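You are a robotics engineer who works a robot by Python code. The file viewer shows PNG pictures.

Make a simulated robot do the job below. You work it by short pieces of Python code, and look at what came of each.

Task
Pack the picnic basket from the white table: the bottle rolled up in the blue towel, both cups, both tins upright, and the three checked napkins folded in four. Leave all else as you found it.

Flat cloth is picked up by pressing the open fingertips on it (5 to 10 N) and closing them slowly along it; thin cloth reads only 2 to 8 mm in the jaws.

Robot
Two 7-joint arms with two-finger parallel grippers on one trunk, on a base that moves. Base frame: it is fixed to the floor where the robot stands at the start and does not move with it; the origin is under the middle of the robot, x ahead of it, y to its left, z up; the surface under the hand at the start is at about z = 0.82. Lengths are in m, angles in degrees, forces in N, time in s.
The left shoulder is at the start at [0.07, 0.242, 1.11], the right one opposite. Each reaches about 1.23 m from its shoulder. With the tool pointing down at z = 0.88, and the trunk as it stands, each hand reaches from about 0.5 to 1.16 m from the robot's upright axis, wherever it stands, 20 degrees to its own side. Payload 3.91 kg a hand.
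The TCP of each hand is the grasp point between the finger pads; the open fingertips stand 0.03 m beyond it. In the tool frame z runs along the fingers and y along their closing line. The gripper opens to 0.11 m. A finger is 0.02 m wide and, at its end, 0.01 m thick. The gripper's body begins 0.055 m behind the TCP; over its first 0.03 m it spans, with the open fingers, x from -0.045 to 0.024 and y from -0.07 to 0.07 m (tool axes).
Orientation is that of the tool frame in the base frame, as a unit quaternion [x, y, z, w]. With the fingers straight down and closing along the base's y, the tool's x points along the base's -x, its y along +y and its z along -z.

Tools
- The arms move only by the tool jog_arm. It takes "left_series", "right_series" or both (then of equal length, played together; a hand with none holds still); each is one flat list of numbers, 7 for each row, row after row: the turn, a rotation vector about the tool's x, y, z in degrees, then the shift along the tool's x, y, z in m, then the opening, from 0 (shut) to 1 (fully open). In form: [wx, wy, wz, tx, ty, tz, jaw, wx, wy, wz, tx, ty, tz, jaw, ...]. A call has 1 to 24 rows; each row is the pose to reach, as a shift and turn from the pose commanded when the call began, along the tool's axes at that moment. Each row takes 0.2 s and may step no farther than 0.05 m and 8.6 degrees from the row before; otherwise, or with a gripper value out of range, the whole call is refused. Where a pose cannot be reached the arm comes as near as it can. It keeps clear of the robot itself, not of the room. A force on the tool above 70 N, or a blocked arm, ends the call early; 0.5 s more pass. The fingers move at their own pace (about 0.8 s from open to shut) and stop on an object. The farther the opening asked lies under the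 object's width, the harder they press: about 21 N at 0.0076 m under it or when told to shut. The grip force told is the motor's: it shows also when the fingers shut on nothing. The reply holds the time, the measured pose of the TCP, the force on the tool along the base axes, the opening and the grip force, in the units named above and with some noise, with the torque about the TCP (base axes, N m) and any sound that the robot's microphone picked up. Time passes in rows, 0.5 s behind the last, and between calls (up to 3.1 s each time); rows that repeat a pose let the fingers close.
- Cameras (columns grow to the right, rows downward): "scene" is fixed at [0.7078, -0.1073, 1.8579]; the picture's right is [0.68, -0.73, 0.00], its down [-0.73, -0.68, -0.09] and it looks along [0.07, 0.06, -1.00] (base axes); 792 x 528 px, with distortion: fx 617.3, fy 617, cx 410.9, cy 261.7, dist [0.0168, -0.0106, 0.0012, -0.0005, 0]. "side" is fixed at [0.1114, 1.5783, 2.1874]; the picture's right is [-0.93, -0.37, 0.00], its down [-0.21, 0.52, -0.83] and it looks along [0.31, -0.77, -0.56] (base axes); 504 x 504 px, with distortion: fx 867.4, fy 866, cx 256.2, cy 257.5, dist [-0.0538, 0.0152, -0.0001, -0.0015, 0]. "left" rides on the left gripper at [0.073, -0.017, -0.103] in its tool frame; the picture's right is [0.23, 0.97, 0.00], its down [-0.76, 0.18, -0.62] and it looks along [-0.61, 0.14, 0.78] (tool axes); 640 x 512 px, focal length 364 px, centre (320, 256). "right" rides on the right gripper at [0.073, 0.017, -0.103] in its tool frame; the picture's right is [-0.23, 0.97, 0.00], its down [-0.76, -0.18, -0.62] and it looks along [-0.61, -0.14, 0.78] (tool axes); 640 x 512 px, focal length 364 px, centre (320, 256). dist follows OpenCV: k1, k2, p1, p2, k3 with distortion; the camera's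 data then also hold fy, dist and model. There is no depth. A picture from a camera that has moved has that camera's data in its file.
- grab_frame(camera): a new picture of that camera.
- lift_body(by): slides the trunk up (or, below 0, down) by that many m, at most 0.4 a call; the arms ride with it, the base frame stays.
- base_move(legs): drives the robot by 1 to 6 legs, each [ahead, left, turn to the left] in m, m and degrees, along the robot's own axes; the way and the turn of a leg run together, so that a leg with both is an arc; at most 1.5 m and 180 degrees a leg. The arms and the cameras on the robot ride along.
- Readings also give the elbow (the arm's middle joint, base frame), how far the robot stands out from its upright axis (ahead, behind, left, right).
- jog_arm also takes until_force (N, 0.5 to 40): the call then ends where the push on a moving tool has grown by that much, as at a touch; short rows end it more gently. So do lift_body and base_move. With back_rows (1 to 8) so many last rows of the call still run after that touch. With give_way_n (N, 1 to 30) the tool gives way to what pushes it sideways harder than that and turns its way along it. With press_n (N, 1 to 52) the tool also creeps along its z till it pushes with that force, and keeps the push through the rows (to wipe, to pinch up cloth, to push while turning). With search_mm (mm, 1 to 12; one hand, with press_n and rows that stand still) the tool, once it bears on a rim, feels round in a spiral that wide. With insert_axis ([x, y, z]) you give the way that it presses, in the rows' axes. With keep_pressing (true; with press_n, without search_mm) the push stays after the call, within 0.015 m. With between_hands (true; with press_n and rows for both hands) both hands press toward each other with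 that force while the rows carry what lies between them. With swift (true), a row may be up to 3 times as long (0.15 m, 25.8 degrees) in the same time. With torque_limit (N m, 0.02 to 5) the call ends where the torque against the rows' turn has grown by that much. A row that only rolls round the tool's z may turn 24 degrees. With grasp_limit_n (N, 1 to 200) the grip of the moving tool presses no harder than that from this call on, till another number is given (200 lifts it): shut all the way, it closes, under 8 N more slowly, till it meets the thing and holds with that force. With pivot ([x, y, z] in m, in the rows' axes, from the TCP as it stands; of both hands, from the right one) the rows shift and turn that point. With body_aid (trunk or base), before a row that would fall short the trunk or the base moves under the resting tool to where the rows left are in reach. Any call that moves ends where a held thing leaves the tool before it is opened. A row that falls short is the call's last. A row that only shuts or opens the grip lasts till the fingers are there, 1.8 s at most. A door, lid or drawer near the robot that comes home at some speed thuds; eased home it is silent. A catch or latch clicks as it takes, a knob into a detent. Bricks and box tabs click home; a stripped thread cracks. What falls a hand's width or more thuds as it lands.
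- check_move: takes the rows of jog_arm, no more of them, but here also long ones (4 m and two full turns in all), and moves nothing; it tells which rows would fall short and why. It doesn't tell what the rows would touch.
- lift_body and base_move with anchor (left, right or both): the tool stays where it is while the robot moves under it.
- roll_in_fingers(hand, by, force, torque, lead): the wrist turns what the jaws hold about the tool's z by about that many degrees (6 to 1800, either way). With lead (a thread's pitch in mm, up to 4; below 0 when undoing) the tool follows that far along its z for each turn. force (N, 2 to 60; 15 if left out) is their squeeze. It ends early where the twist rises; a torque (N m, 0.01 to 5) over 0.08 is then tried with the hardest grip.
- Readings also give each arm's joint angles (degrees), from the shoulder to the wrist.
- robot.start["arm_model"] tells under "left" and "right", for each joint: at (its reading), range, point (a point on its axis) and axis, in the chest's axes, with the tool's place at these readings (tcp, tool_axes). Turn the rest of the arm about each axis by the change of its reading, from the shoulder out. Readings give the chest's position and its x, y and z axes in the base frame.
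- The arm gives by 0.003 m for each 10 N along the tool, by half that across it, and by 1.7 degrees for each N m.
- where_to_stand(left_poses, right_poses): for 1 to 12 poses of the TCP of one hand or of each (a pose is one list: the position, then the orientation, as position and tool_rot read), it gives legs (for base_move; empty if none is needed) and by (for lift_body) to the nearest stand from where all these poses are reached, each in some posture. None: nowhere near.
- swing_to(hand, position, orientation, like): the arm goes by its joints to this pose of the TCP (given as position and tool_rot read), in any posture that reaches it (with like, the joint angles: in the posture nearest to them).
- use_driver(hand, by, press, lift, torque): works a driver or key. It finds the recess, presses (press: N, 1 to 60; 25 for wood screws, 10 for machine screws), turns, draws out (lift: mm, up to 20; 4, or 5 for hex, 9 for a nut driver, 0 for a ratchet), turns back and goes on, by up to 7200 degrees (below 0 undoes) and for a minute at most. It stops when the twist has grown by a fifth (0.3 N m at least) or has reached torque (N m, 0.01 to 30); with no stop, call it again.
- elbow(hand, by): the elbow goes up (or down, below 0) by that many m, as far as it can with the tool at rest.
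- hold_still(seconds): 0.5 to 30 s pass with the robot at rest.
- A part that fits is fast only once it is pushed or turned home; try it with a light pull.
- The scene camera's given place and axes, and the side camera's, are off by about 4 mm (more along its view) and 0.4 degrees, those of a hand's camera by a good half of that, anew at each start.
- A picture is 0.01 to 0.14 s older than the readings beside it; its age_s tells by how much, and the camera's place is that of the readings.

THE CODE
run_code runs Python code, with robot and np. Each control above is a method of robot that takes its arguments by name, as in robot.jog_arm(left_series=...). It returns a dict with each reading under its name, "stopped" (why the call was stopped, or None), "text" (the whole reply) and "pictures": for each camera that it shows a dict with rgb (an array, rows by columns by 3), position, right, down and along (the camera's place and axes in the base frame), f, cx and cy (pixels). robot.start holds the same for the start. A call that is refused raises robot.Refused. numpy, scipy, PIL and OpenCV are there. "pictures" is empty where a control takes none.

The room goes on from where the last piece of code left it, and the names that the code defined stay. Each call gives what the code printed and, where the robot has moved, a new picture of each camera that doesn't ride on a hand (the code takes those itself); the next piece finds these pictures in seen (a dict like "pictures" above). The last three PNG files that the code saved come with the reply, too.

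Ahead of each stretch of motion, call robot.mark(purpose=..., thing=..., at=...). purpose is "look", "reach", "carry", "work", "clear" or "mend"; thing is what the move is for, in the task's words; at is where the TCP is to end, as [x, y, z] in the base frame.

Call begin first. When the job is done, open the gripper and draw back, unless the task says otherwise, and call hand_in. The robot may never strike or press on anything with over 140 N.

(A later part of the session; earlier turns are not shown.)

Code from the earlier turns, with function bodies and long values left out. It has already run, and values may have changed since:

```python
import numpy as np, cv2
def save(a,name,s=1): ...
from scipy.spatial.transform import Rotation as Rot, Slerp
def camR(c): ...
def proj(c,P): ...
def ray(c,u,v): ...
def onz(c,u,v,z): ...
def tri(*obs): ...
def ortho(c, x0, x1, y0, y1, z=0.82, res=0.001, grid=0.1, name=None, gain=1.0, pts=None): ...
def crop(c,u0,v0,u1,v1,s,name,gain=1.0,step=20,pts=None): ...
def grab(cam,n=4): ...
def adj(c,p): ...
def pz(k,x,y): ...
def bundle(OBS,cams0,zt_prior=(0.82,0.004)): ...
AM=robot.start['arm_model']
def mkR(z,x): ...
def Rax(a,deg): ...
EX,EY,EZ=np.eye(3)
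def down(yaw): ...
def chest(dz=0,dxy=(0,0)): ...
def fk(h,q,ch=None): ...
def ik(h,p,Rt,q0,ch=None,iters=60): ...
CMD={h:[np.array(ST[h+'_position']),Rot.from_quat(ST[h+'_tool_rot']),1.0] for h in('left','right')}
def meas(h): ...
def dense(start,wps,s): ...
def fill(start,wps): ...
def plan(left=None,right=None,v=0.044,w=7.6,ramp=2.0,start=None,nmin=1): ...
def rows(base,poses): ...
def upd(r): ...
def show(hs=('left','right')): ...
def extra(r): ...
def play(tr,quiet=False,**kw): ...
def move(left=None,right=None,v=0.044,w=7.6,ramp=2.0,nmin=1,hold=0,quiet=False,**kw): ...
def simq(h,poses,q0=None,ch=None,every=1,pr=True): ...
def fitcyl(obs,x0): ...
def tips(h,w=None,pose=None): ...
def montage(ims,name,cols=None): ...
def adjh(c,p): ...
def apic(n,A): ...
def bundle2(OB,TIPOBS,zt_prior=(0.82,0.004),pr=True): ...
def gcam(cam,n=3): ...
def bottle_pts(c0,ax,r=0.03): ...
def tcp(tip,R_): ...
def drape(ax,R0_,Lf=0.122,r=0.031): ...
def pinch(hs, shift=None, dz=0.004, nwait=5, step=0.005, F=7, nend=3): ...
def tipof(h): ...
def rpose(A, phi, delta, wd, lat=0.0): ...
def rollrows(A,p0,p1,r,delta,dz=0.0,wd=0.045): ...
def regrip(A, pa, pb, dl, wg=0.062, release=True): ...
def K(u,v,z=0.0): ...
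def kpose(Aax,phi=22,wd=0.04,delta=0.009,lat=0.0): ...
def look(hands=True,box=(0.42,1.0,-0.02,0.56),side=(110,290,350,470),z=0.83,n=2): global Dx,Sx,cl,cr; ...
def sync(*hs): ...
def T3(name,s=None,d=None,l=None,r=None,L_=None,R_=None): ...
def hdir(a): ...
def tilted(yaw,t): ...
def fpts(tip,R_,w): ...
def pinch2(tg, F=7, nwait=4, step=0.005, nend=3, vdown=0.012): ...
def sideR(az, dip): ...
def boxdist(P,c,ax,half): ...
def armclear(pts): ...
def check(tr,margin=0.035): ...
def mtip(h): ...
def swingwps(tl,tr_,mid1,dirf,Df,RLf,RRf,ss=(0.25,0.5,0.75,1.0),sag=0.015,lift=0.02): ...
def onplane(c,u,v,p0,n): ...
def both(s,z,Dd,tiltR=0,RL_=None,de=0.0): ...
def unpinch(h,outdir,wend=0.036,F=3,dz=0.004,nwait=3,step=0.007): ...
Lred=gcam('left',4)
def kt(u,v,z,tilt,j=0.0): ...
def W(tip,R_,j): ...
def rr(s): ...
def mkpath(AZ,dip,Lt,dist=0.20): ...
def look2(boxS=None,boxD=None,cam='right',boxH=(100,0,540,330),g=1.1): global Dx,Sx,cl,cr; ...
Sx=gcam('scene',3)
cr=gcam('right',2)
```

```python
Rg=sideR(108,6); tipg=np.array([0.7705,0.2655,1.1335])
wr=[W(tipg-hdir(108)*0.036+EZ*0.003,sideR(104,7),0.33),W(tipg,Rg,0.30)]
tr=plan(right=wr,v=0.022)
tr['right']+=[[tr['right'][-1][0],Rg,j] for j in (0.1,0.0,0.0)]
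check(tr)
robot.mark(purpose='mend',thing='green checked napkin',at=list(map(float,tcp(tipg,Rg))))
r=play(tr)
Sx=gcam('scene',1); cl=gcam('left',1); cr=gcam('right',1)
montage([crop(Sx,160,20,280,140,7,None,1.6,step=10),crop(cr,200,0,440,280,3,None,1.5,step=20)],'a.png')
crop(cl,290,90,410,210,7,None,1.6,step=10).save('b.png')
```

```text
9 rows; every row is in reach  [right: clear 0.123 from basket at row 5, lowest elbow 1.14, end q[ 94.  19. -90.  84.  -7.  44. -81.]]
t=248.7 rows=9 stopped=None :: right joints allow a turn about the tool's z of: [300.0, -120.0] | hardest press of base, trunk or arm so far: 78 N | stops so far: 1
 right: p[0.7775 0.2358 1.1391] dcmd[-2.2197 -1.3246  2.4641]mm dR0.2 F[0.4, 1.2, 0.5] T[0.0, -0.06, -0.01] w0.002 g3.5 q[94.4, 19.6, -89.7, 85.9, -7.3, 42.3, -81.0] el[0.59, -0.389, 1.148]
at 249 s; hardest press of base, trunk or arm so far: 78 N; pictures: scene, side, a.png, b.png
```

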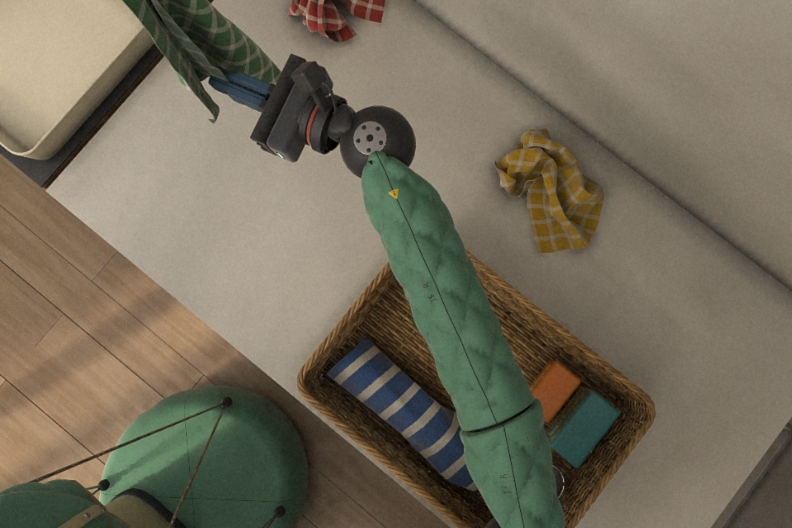

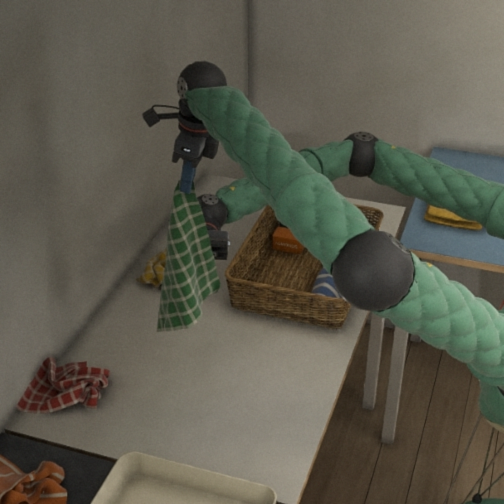

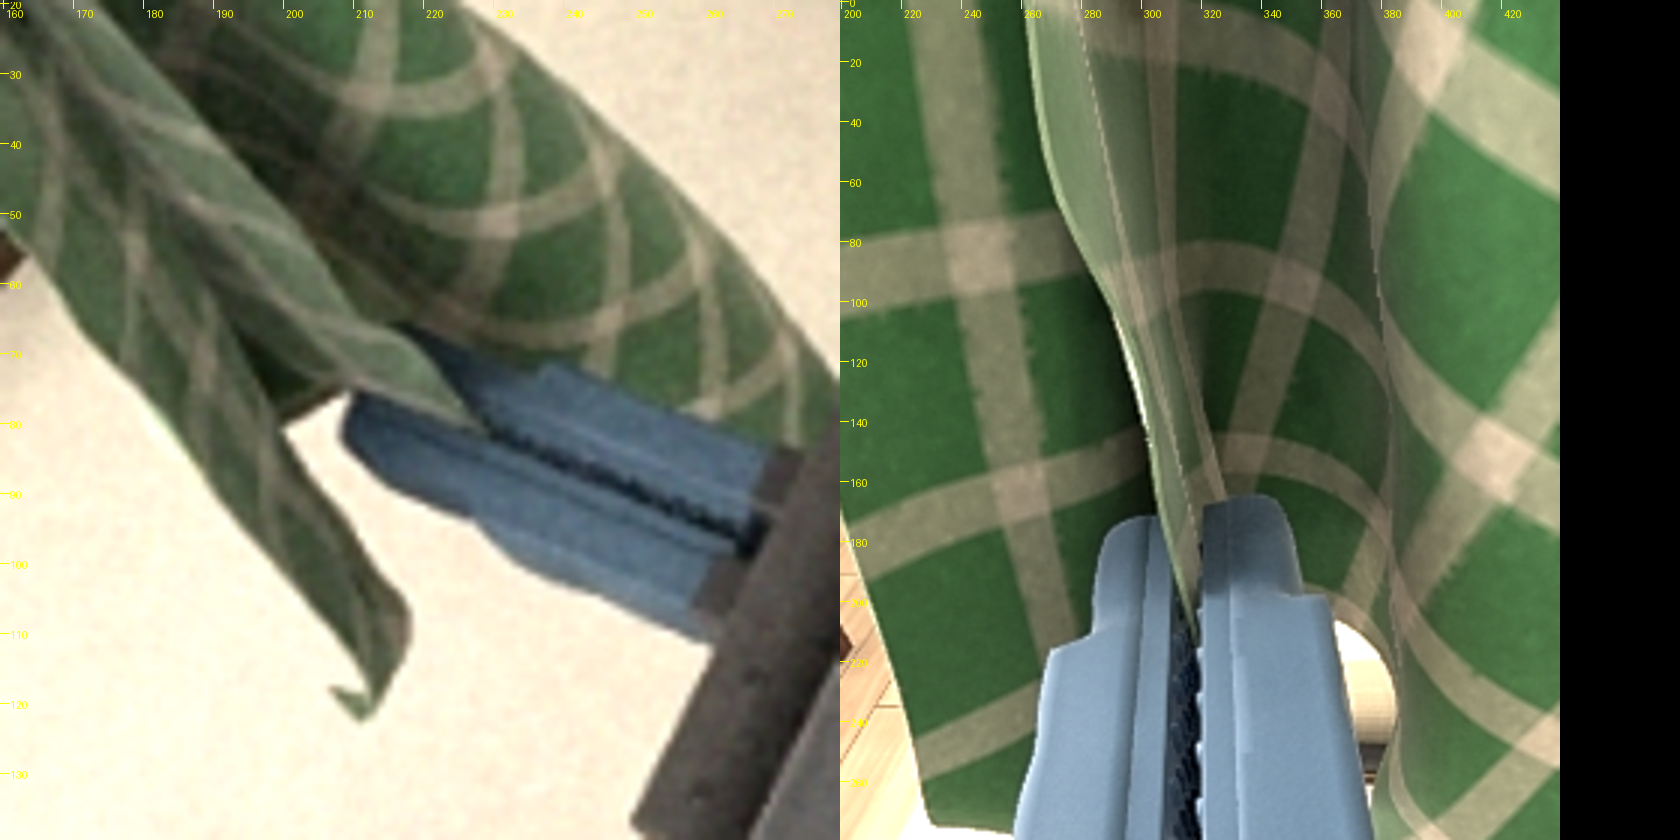

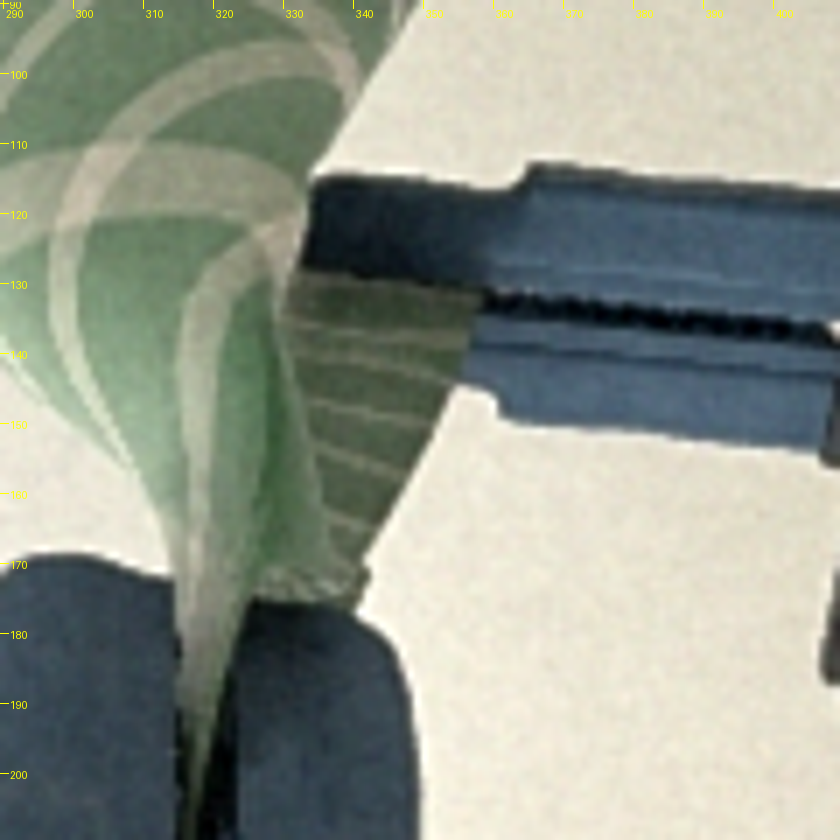

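```python
MA=15; m_=hdir(MA); e_=hdir(MA+90); mid=np.array([0.775,0.215,0.0])
RLf=down(MA+90); RRf=down(MA-90)
def ctip(h): return CMD[h][0]+CMD[h][1].apply([0,0,0.03])
wl,wr=swingwps(ctip('left'),ctip('right'),mid+EZ*1.125+m_*0.01,e_,0.256,RLf,RRf,sag=0.012,lift=0.035)
for a,b in zip(wl,wr): print(a[0]+a[1].apply([0,0,.03]),b[0]+b[1].apply([0,0,.03]))
tr=plan(left=wl,right=wr,ramp=3)
check(tr); simq('left',tr['left'],every=5); simq('right',tr['right'],every=5)
```

```text
[0.7631 0.313  1.3419] [0.7846 0.2124 1.1402]
[0.7573 0.3307 1.2978] [0.7976 0.1646 1.144 ]
[0.7531 0.3413 1.2233] [0.809  0.1239 1.1371]
[0.7515 0.3412 1.125 ] [0.8178 0.0939 1.125 ]
15 rows; every row is in reach  [left: clear 0.157 from table at row 14, lowest elbow 1.33, end q[ 130.   52. -119.  100.  -66.   90.  -33.]] [right: clear 0.131 from basket at row 0, lowest elbow 1.15, end q[ 133.    6. -129.   79.  -40.   74.  -55.]]
0 [0.765 0.291 1.389] e0.0000 [ 147.   39. -124.   86.  -57.   93.   46.] el [0.33 0.56 1.46] wr [0.73 0.29 1.58]
5 [0.757 0.323 1.353] e0.0000 [ 143.   44. -120.   89.  -58.   96.   15.] el [0.33 0.6  1.42] wr [0.73 0.33 1.54]
10 [0.752 0.342 1.239] e0.0000 [ 136.   50. -118.   96.  -62.   94.  -17.] el [0.35 0.64 1.36] wr [0.74 0.34 1.43]
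14 [0.752 0.341 1.155] e0.0000 [ 130.   52. -119.  100.  -66.   90.  -33.] el [0.36 0.65 1.33] wr [0.75 0.34 1.34]
0 [0.78  0.234 1.138] e0.0000 [ 94.  19. -91.  84.  -8.  44. -81.] el [ 0.59 -0.38  1.15] wr [0.84 0.05 1.16]
5 [0.798 0.165 1.162] e0.0000 [ 114.   19. -108.   82.  -19.   55.  -66.] el [ 0.55 -0.39  1.31] wr [0.84 0.02 1.28]
10 [0.813 0.11  1.164] e0.0000 [ 128.   12. -123.   80.  -33.   68.  -58.] el [ 0.51 -0.32  1.42] wr [0.83 0.05 1.35]
14 [0.818 0.094 1.155] e0.0001 [ 133.    6. -129.   79.  -40.   74.  -55.] el [ 0.49 -0.26  1.46] wr [0.82 0.09 1.34]
at 250 s; hardest press of base, trunk or arm so far: 78 N; pictures: scene, side
```

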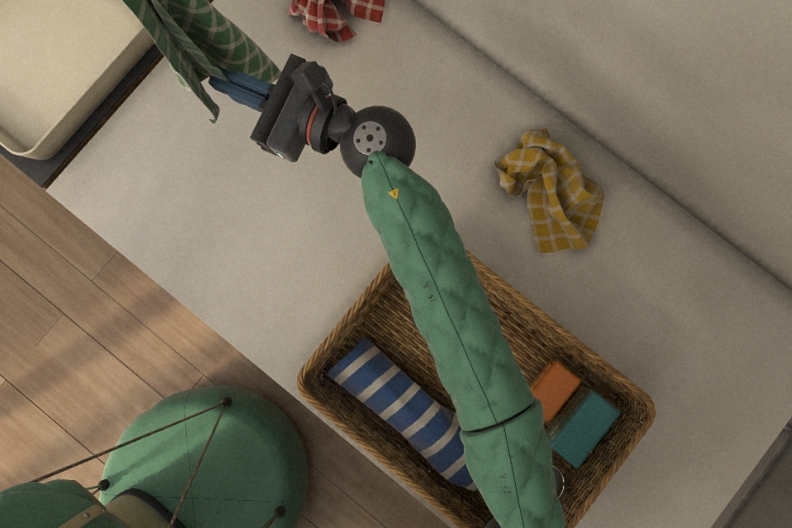

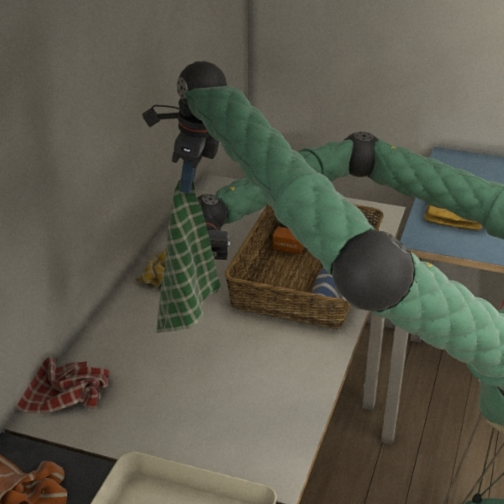

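```python
robot.mark(purpose='work',thing='green checked napkin',at=list(map(float,tr['right'][-1][0])))
r=play(tr)
look(True,box=(0.55,1.0,0.0,0.45),side=(120,230,290,420),z=1.0,n=1)
```

```text
t=253.2 rows=15 stopped=None :: left joints allow a turn about the tool's z of: [140.0, -210.0] | right joints allow a turn about the tool's z of: [240.0, -130.0] | hardest press of base, trunk or arm so far: 78 N | stops so far: 1
 left: p[0.7519 0.3419 1.1532] dcmd[ 0.3696  0.6733 -1.8   ]mm dR0.4 F[0.7, -0.4, -0.2] T[-0.12, 0.05, 0.03] w0.0019 g21.3 q[130.8, 52.5, -118.1, 101.2, -66.6, 91.2, -32.2] el[0.35, 0.652, 1.326]
 right: p[0.8161 0.0925 1.1568] dcmd[-1.6881 -1.4497  1.8   ]mm dR0.3 F[-0.7, 1.2, -0.2] T[0.01, -0.04, 0.01] w0.002 g3.6 q[132.1, 7.9, -125.7, 80.8, -43.1, 75.0, -52.4] el[0.485, -0.287, 1.453]
at 255 s; hardest press of base, trunk or arm so far: 78 N; pictures: scene, side, a.png, b.png
```

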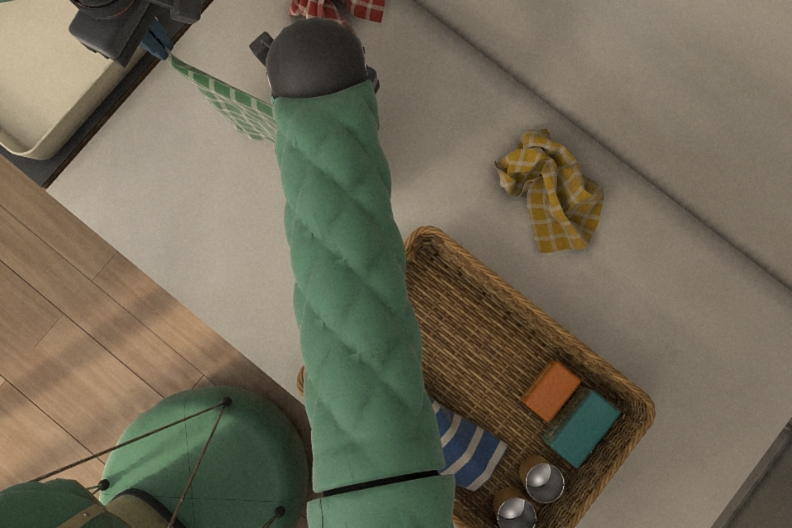

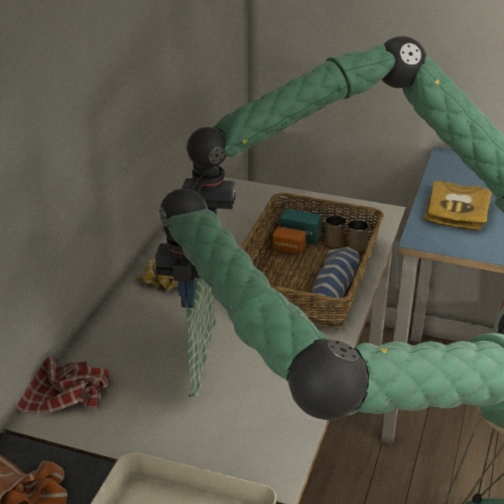

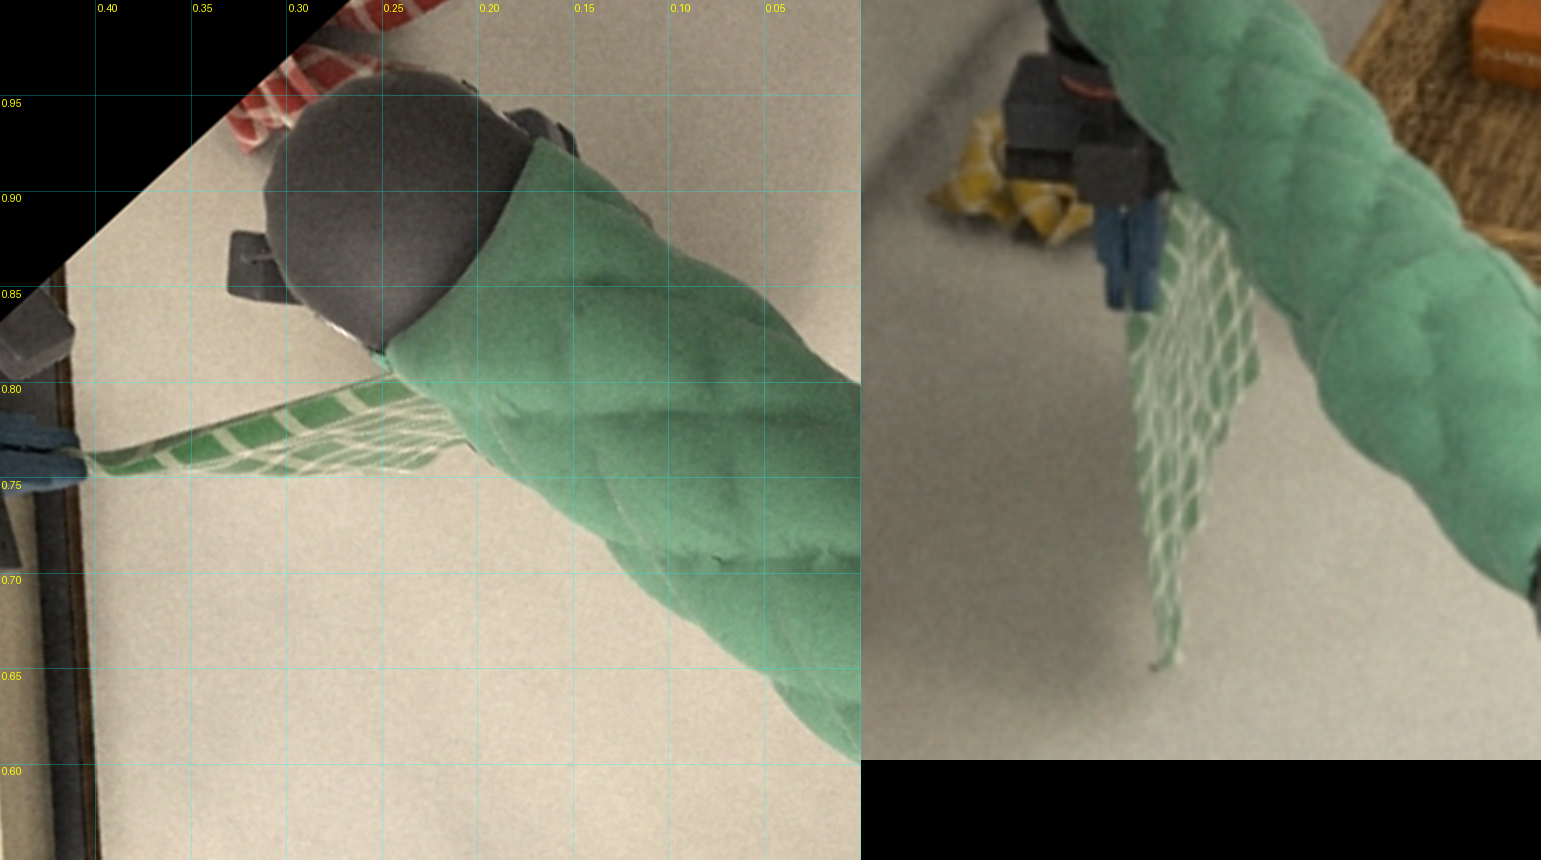

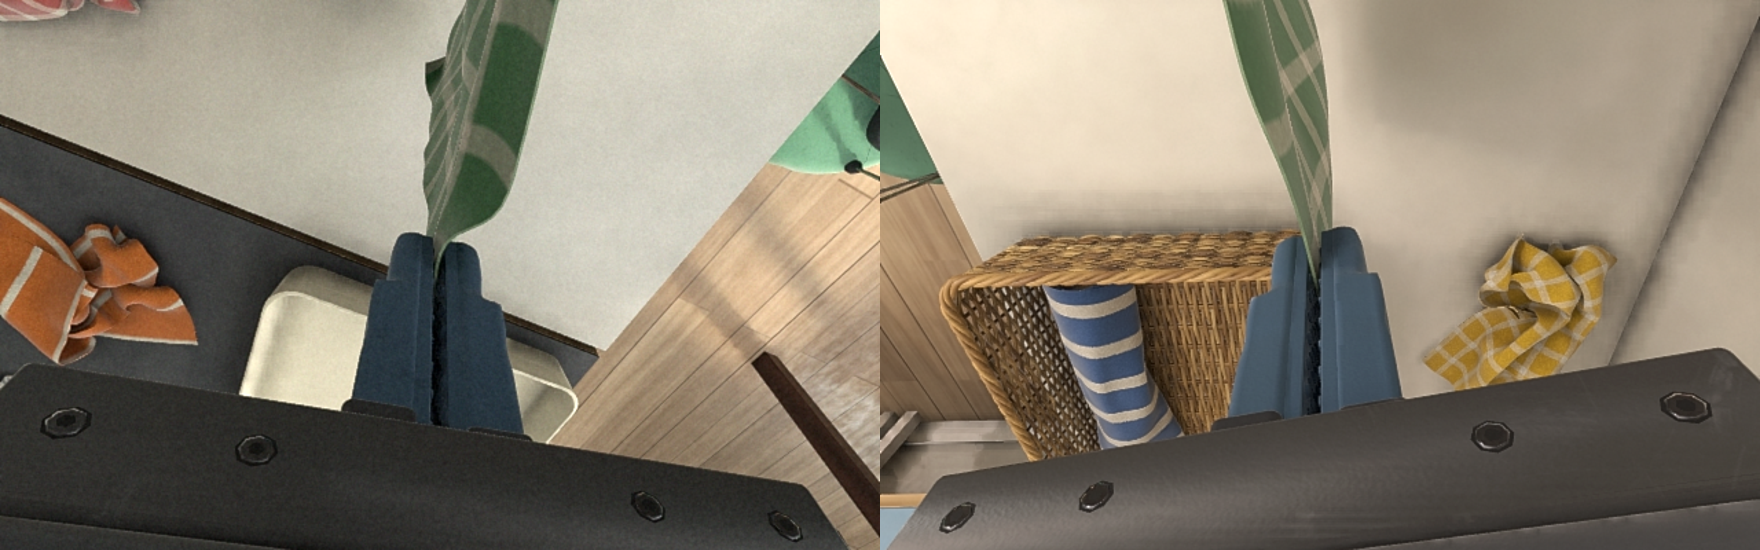

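```python
def both2(s,z,Dd,tilt=0,de=0.0,j=0.0):
    c_=mid+m_*s+EZ*z+e_*de; T_=Rax(e_,tilt); RL_=T_*RLf; RR_=T_*RRf
    return (tcp(c_+e_*Dd/2,RL_),RL_,j),(tcp(c_-e_*Dd/2,RR_),RR_,j)
print(meas('left')[0],meas('right')[0],CMD['left'][0],CMD['right'][0])
LAY=[(-0.003,1.108,0),(-0.05,1.058,-4),(-0.11,1.003,-4),(-0.168,0.953,6),(-0.135,0.935,20),(-0.09,0.905,33)]
ww=[both2(s,z,0.259,t) for s,z,t in LAY]
tr=plan(left=[a for a,b in ww],right=[b for a,b in ww],v=0.028,w=6)
check(tr)
end=[both2(s,z,0.259,t) for s,z,t in [(-0.04,0.87,42),(0.0,0.836,47)]]
q=simq('left',tr['left']+[a for a,b in end],every=4); q=simq('right',tr['right']+[b for a,b in end],every=4)
print(AM['left']['range'])
```

```text
[0.7519 0.3419 1.1532] [0.8161 0.0925 1.1568] [0.7515 0.3412 1.155 ] [0.8178 0.0939 1.155 ]
16 rows; every row is in reach  [left: clear 0.154 from tray at row 15, lowest elbow 1.23, end q[ 114.   52. -124.  103.  -51.   91.  -35.]] [right: clear 0.135 from basket at row 15, lowest elbow 1.32, end q[ 115.    5. -130.   82.  -33.   87.  -54.]]
0 [0.748 0.341 1.15 ] e0.0000 [ 130.   52. -118.  101.  -66.   91.  -32.] el [0.36 0.65 1.32] wr [0.75 0.34 1.34]
4 [0.679 0.323 1.076] e0.0000 [ 130.   58. -121.  115.  -74.   84.  -23.] el [0.33 0.69 1.29] wr [0.67 0.32 1.27]
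8 [0.601 0.302 1.005] e0.0000 [ 128.   61. -123.  126.  -76.   81.  -16.] el [0.31 0.71 1.26] wr [0.6  0.3  1.19]
12 [0.628 0.31  0.959] e0.0000 [ 120.   57. -124.  114.  -59.   86.  -27.] el [0.36 0.68 1.25] wr [0.7  0.33 1.14]
16 [0.722 0.335 0.892] e0.0000 [ 108.   47. -125.   90.  -45.   97.  -42.] el [0.45 0.62 1.2 ] wr [0.85 0.37 1.03]
17 [0.763 0.346 0.856] e0.0000 [ 103.   43. -125.   80.  -43.  101.  -48.] el [0.48 0.59 1.18] wr [0.9  0.38 0.99]
0 [0.814 0.092 1.15 ] e0.0000 [ 131.    8. -126.   80.  -43.   75.  -53.] el [ 0.49 -0.28  1.44] wr [0.81 0.09 1.34]
4 [0.746 0.073 1.076] e0.0000 [ 134.   11. -129.   97.  -49.   61.  -44.] el [ 0.48 -0.31  1.46] wr [0.73 0.07 1.27]
8 [0.668 0.052 1.005] e0.0000 [ 134.   12. -132.  109.  -51.   55.  -38.] el [ 0.47 -0.33  1.46] wr [0.67 0.05 1.19]
12 [0.695 0.059 0.959] e0.0000 [ 123.   10. -130.   94.  -38.   74.  -49.] el [ 0.54 -0.3   1.38] wr [0.76 0.08 1.14]
16 [0.789 0.085 0.892] e0.0000 [ 107.   -0. -132.   65.  -31.   99.  -59.] el [ 0.6  -0.21  1.24] wr [0.91 0.12 1.03]
17 [0.83  0.096 0.856] e0.0000 [ 100.   -5. -133.   50.  -30.  108.  -64.] el [ 0.6  -0.16  1.17] wr [0.96 0.13 0.99]
[[-66.0, 170.0], [-23.0, 147.0], [-147.0, 147.0], [2.0, 144.0], [-164.0, 164.0], [-115.0, 115.0], [-172.0, 172.0]]
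at 255 s; hardest press of base, trunk or arm so far: 78 N; pictures: scene, side
```

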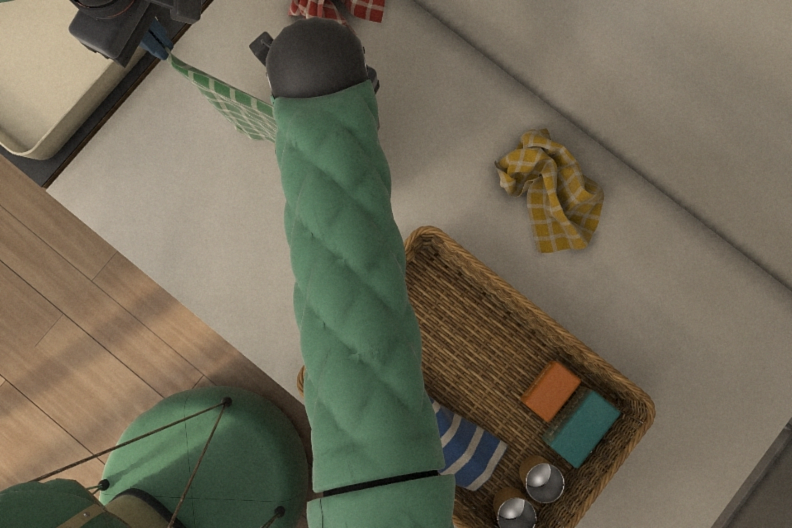

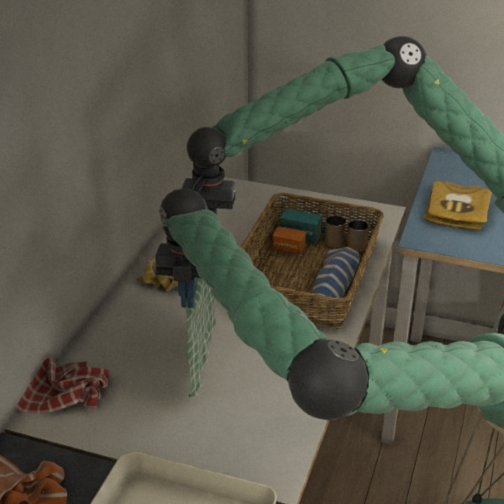

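```python
robot.mark(purpose='work',thing='green checked napkin',at=list(map(float,tr['right'][-1][0])))
r=play(tr)
look(True,box=(0.55,0.95,0.0,0.42),side=(150,290,320,460),n=2)
```

```text
t=258.3 rows=16 stopped=None :: left joints allow a turn about the tool's z of: [140.0, -210.0] | right joints allow a turn about the tool's z of: [230.0, -140.0] | hardest press of base, trunk or arm so far: 78 N | stops so far: 1
 left: p[0.6699 0.3233 0.9286] dcmd[-0.432   2.2774 -1.5601]mm dR0.3 F[0.5, -1.0, -0.2] T[-0.08, -0.01, 0.08] w0.0019 g21.3 q[115.4, 53.3, -125.0, 104.4, -51.2, 90.8, -34.1] el[0.393, 0.658, 1.237]
 right: p[0.736  0.0706 0.9319] dcmd[-1.3662 -0.2478  1.7399]mm dR0.2 F[0.1, 1.3, 0.7] T[0.06, 0.06, -0.07] w0.002 g3.6 q[113.9, 7.9, -126.1, 83.5, -37.1, 87.5, -50.4] el[0.572, -0.287, 1.306]
at 259 s; hardest press of base, trunk or arm so far: 78 N; pictures: scene, side, a.png, b.png
```

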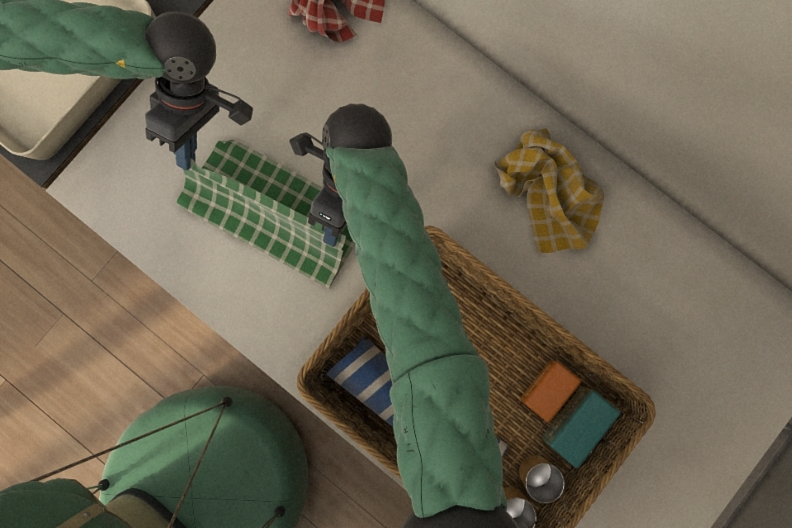

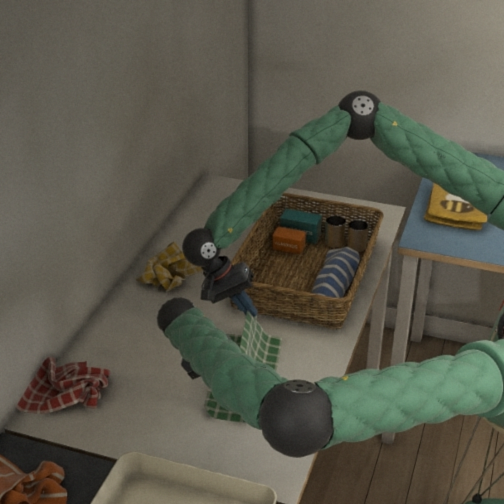

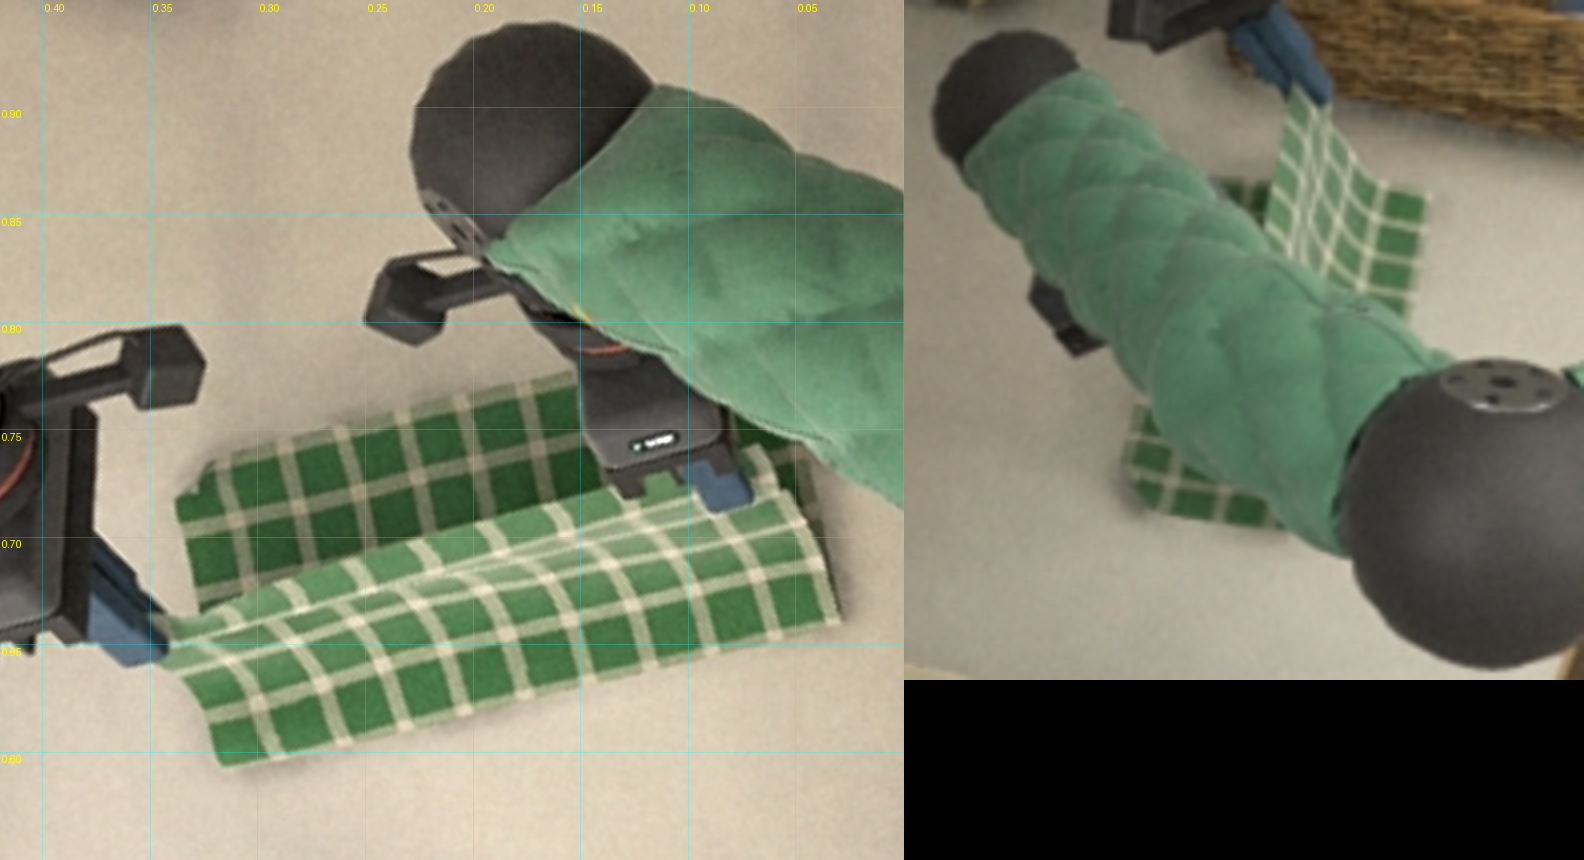

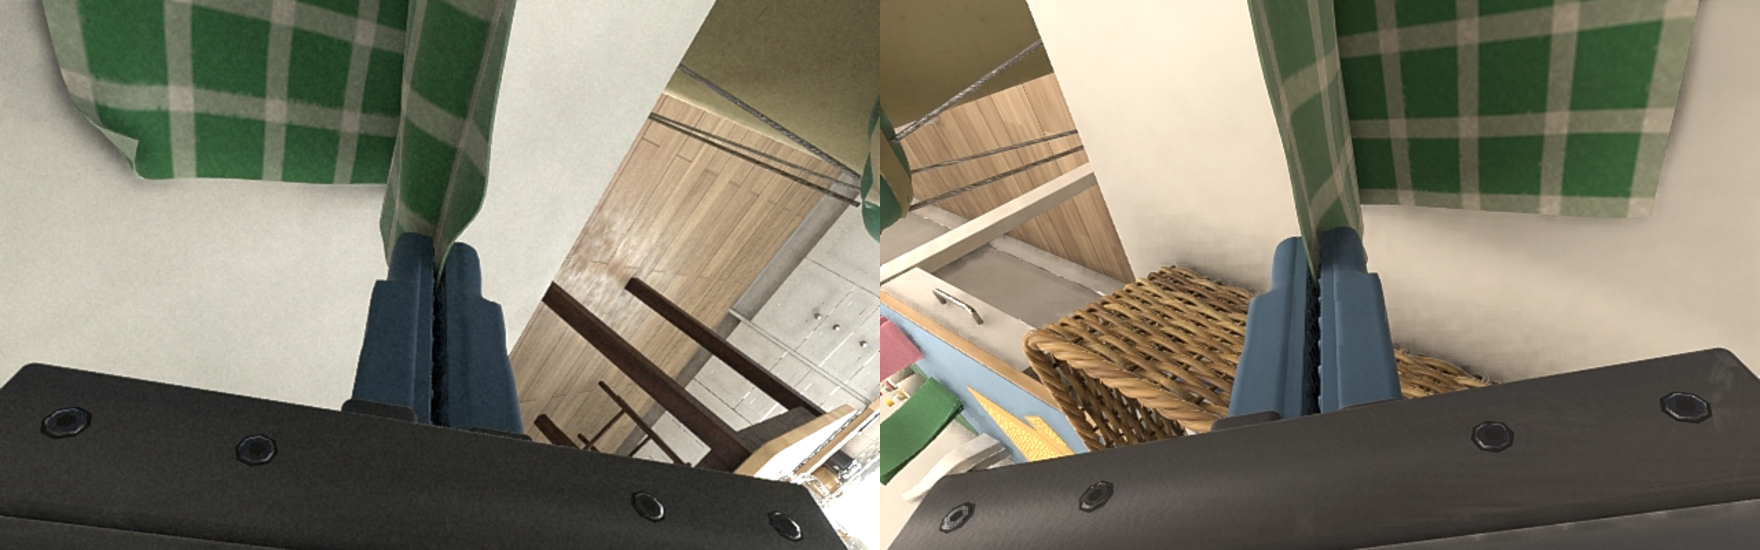

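```python
def se(P): d=np.asarray(P)-mid; return np.round([d@m_,d@e_,P[2]],4)
zc=0.8225
cR=onz(cr,561.5,157.5,zc); print('R corner',cR,se(cR))
for px in [(102,130),(270,133),(49,72),(33,5),(99,100)]: print(px,se(onz(cl,*px,zc)))
for px in [(355,148),(595,3)]: print('r',px,se(onz(cr,*px,zc)))
print('scene',[se(np.array([x,y,0.83])) for x,y in[(0.718,0.338),(0.734,0.322),(0.776,0.16),(0.593,0.318),(0.66,0.03)]])
print(se(mtip('left')),se(mtip('right')))
```

```text
R corner [0.8022 0.0642 0.8225] [-0.0128 -0.1527  0.8225]
(102, 130) [-0.0239  0.1398  0.8225]
(270, 133) [-0.1111  0.1421  0.8225]
(49, 72) [-0.0083  0.1159  0.8225]
(33, 5) [-0.0078  0.0934  0.8225]
(99, 100) [-0.0244  0.1262  0.8225]
r (355, 148) [-0.124  -0.1517  0.8225]
r (595, 3) [-0.0118 -0.0915  0.8225]
scene [array([-0.0232,  0.1336,  0.83  ]), array([-0.0119,  0.114 ,  0.83  ]), array([-0.0133, -0.0534,  0.83  ]), array([-0.1491,  0.1466,  0.83  ]), array([-0.159 , -0.1489,  0.83  ])]
[-0.0898  0.1319  0.9034] [-0.0913 -0.1294  0.9067]
at 259 s; hardest press of base, trunk or arm so far: 78 N; pictures: none, as the robot has not moved
```

```python
def foldend(sL,eL,sR,eR,z=0.8345,tilt=47):
    T_=Rax(e_,tilt); out={}
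    for h,s1,e1,R0 in(('left',sL,eL,RLf),('right',sR,eR,RRf)):
        t0=ctip(h); t1=mid+m_*s1+e_*e1+EZ*z; R1=T_*R0
        sl=Slerp([0,1],Rot.concatenate([CMD[h][1],R1]))
        tm=t0+(t1-t0)*np.array([0.6,0.6,0.5])
        out[h]=[W(tm,sl(0.65),0.0),W(t1,R1,0.0)]
    return out
def release_rows(tr,op=0.016,back=0.045):
    for h in tr:
        p,R_,_=tr[h][-1]; ax=R_.apply([0,0,1]); up=R_.apply([0,1,0]); up=up*np.sign(up[2])
        tr[h]+=[[p,R_,0.0],[p+up*op/4,R_,op/0.11],[p+up*op/2,R_,op/0.11],[p+up*op/2,R_,op/0.11]]
        tr[h]+=[[p+up*op/2-ax*d,R_,op/0.11] for d in(0.006,0.016,0.03,back)]
    return tr
fe=foldend(-0.033,0.127,-0.039,-0.1345)
tr=release_rows(plan(**fe,v=0.02,w=6))
check(tr)
robot.mark(purpose='work',thing='green checked napkin',at=list(map(float,fe['right'][-1][0])))
r=play(tr)
look(True,box=(0.55,0.95,0.0,0.42),side=(150,290,320,460),n=2)
```

```text
15 rows; every row is in reach  [left: clear 0.052 from table at row 6, lowest elbow 1.18, end q[ 105.   43. -125.   82.  -42.  102.  -46.]] [right: clear 0.053 from table at row 6, lowest elbow 1.19, end q[ 102.   -2. -128.   55.  -33.  109.  -60.]]
t=262.0 rows=15 stopped=None :: left joints allow a turn about the tool's z of: [130.0, -230.0] | right joints allow a turn about the tool's z of: [240.0, -120.0] | hardest press of base, trunk or arm so far: 78 N | stops so far: 1
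 left: p[0.7579 0.3439 0.8903] dcmd[-0.0669  1.9839 -1.2007]mm dR0.3 F[-0.4, 0.8, -0.3] T[-0.06, -0.01, 0.1] w0.0158 g0.0 q[106.4, 44.6, -124.6, 83.8, -42.1, 101.9, -45.0] el[0.466, 0.5999, 1.202]
 right: p[0.8191 0.0875 0.8937] dcmd[-0.7525 -0.2735  2.1993]mm dR0.5 F[0.6, -0.3, 1.1] T[0.05, 0.03, -0.08] w0.016 g0.0 q[102.9, -0.5, -126.7, 58.1, -33.3, 107.2, -58.4] el[0.602, -0.208, 1.207]
at 262 s; hardest press of base, trunk or arm so far: 78 N; pictures: scene, side, a.png, b.png
```

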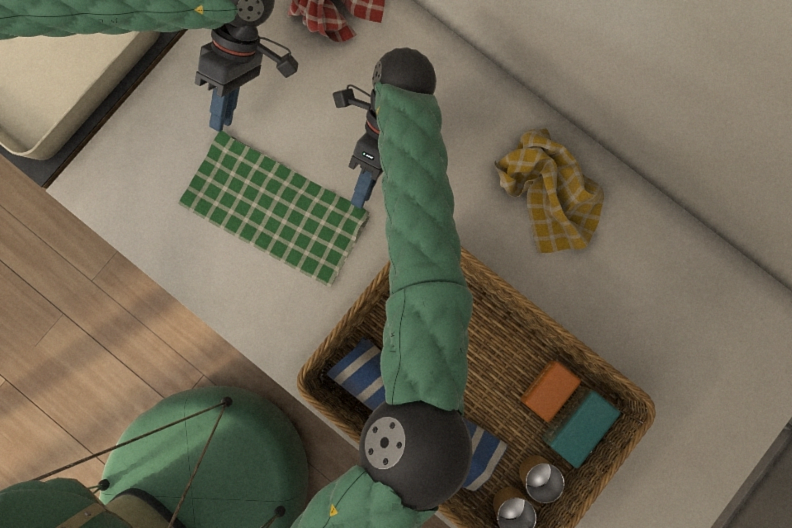

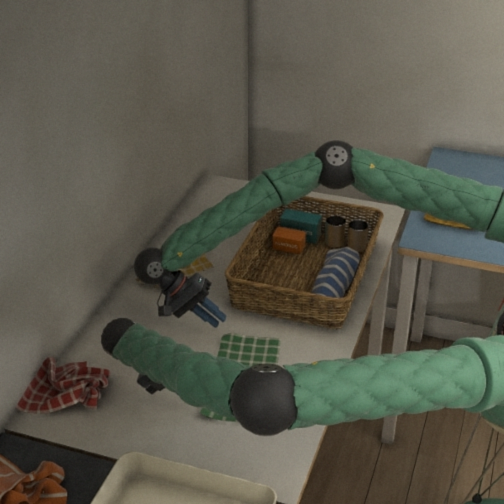

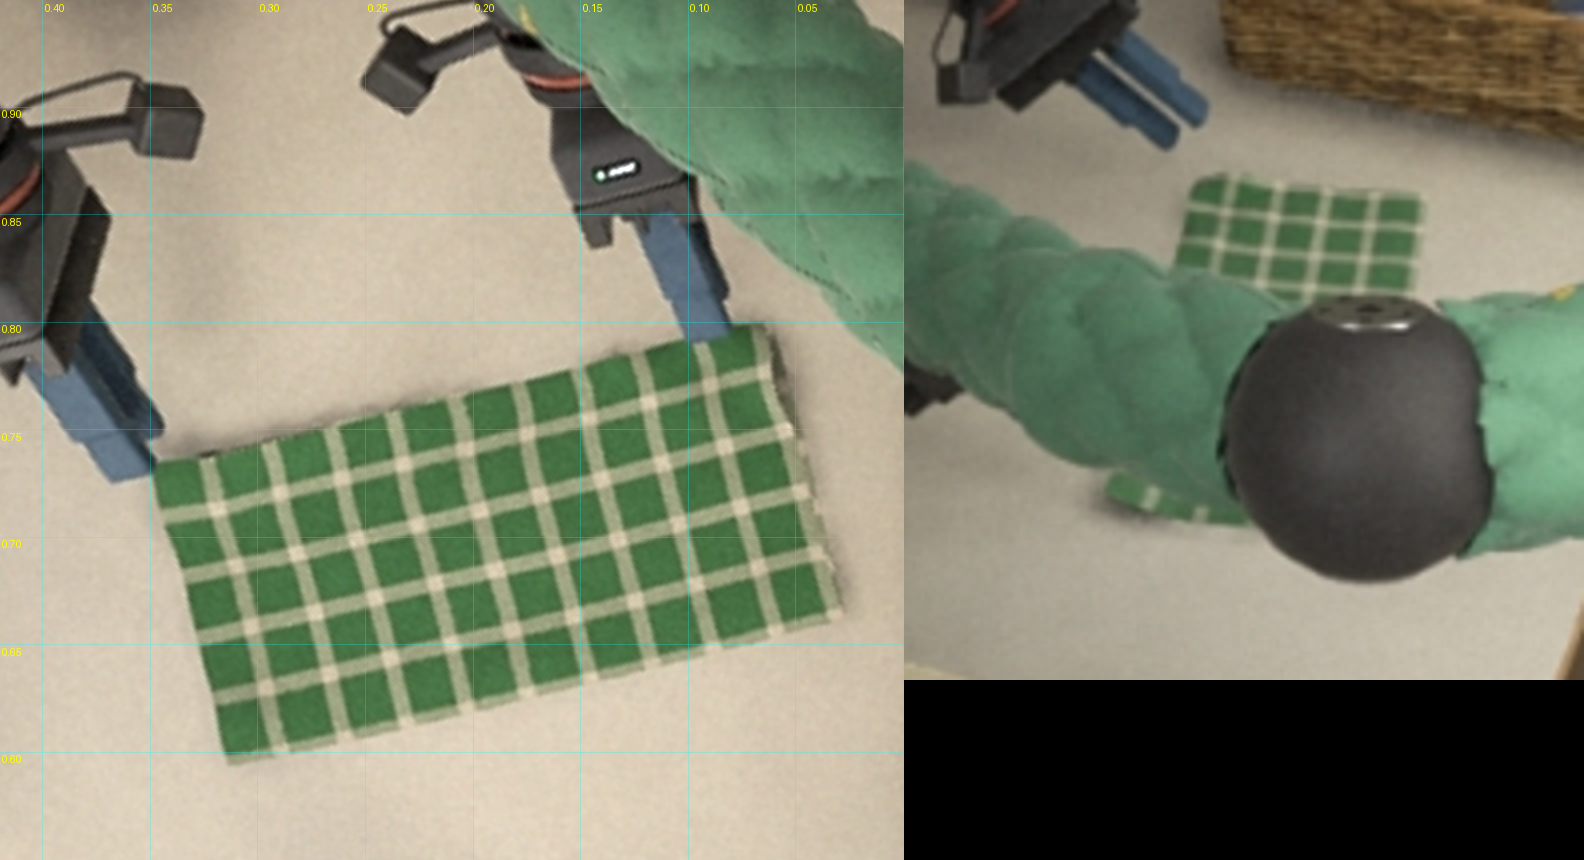

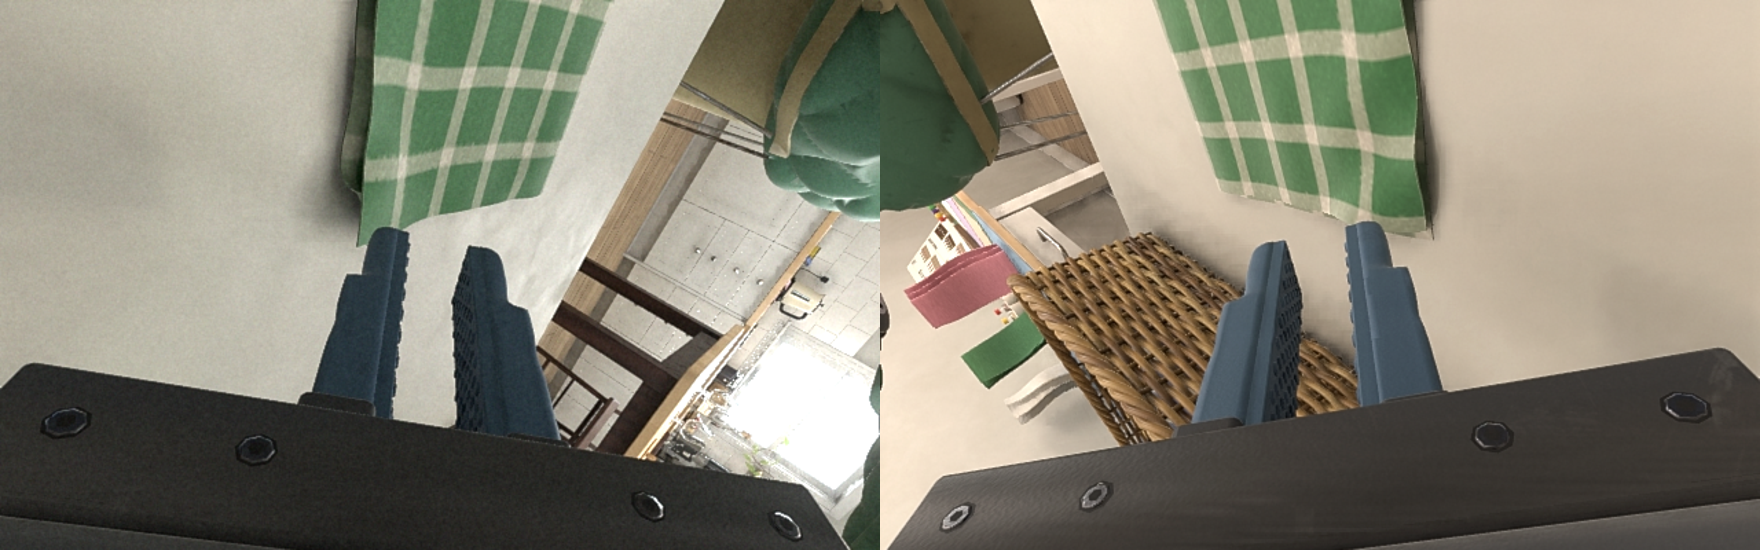

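```python
crop(Lred,170,60,390,260,6,None,1.5,step=10).save('a.png')
Sx=gcam('scene',4); Dx=gcam('side',4)
montage([crop(Sx,275,0,395,60,8,None,1.6,step=10),crop(Dx,10,345,130,425,8,None,1.7,step=10)],'b.png',1)
print(Lred['position'])
```

```text
[0.8405 0.3836 1.1106]
at 262 s; hardest press of base, trunk or arm so far: 78 N; pictures: a.png, b.png
```

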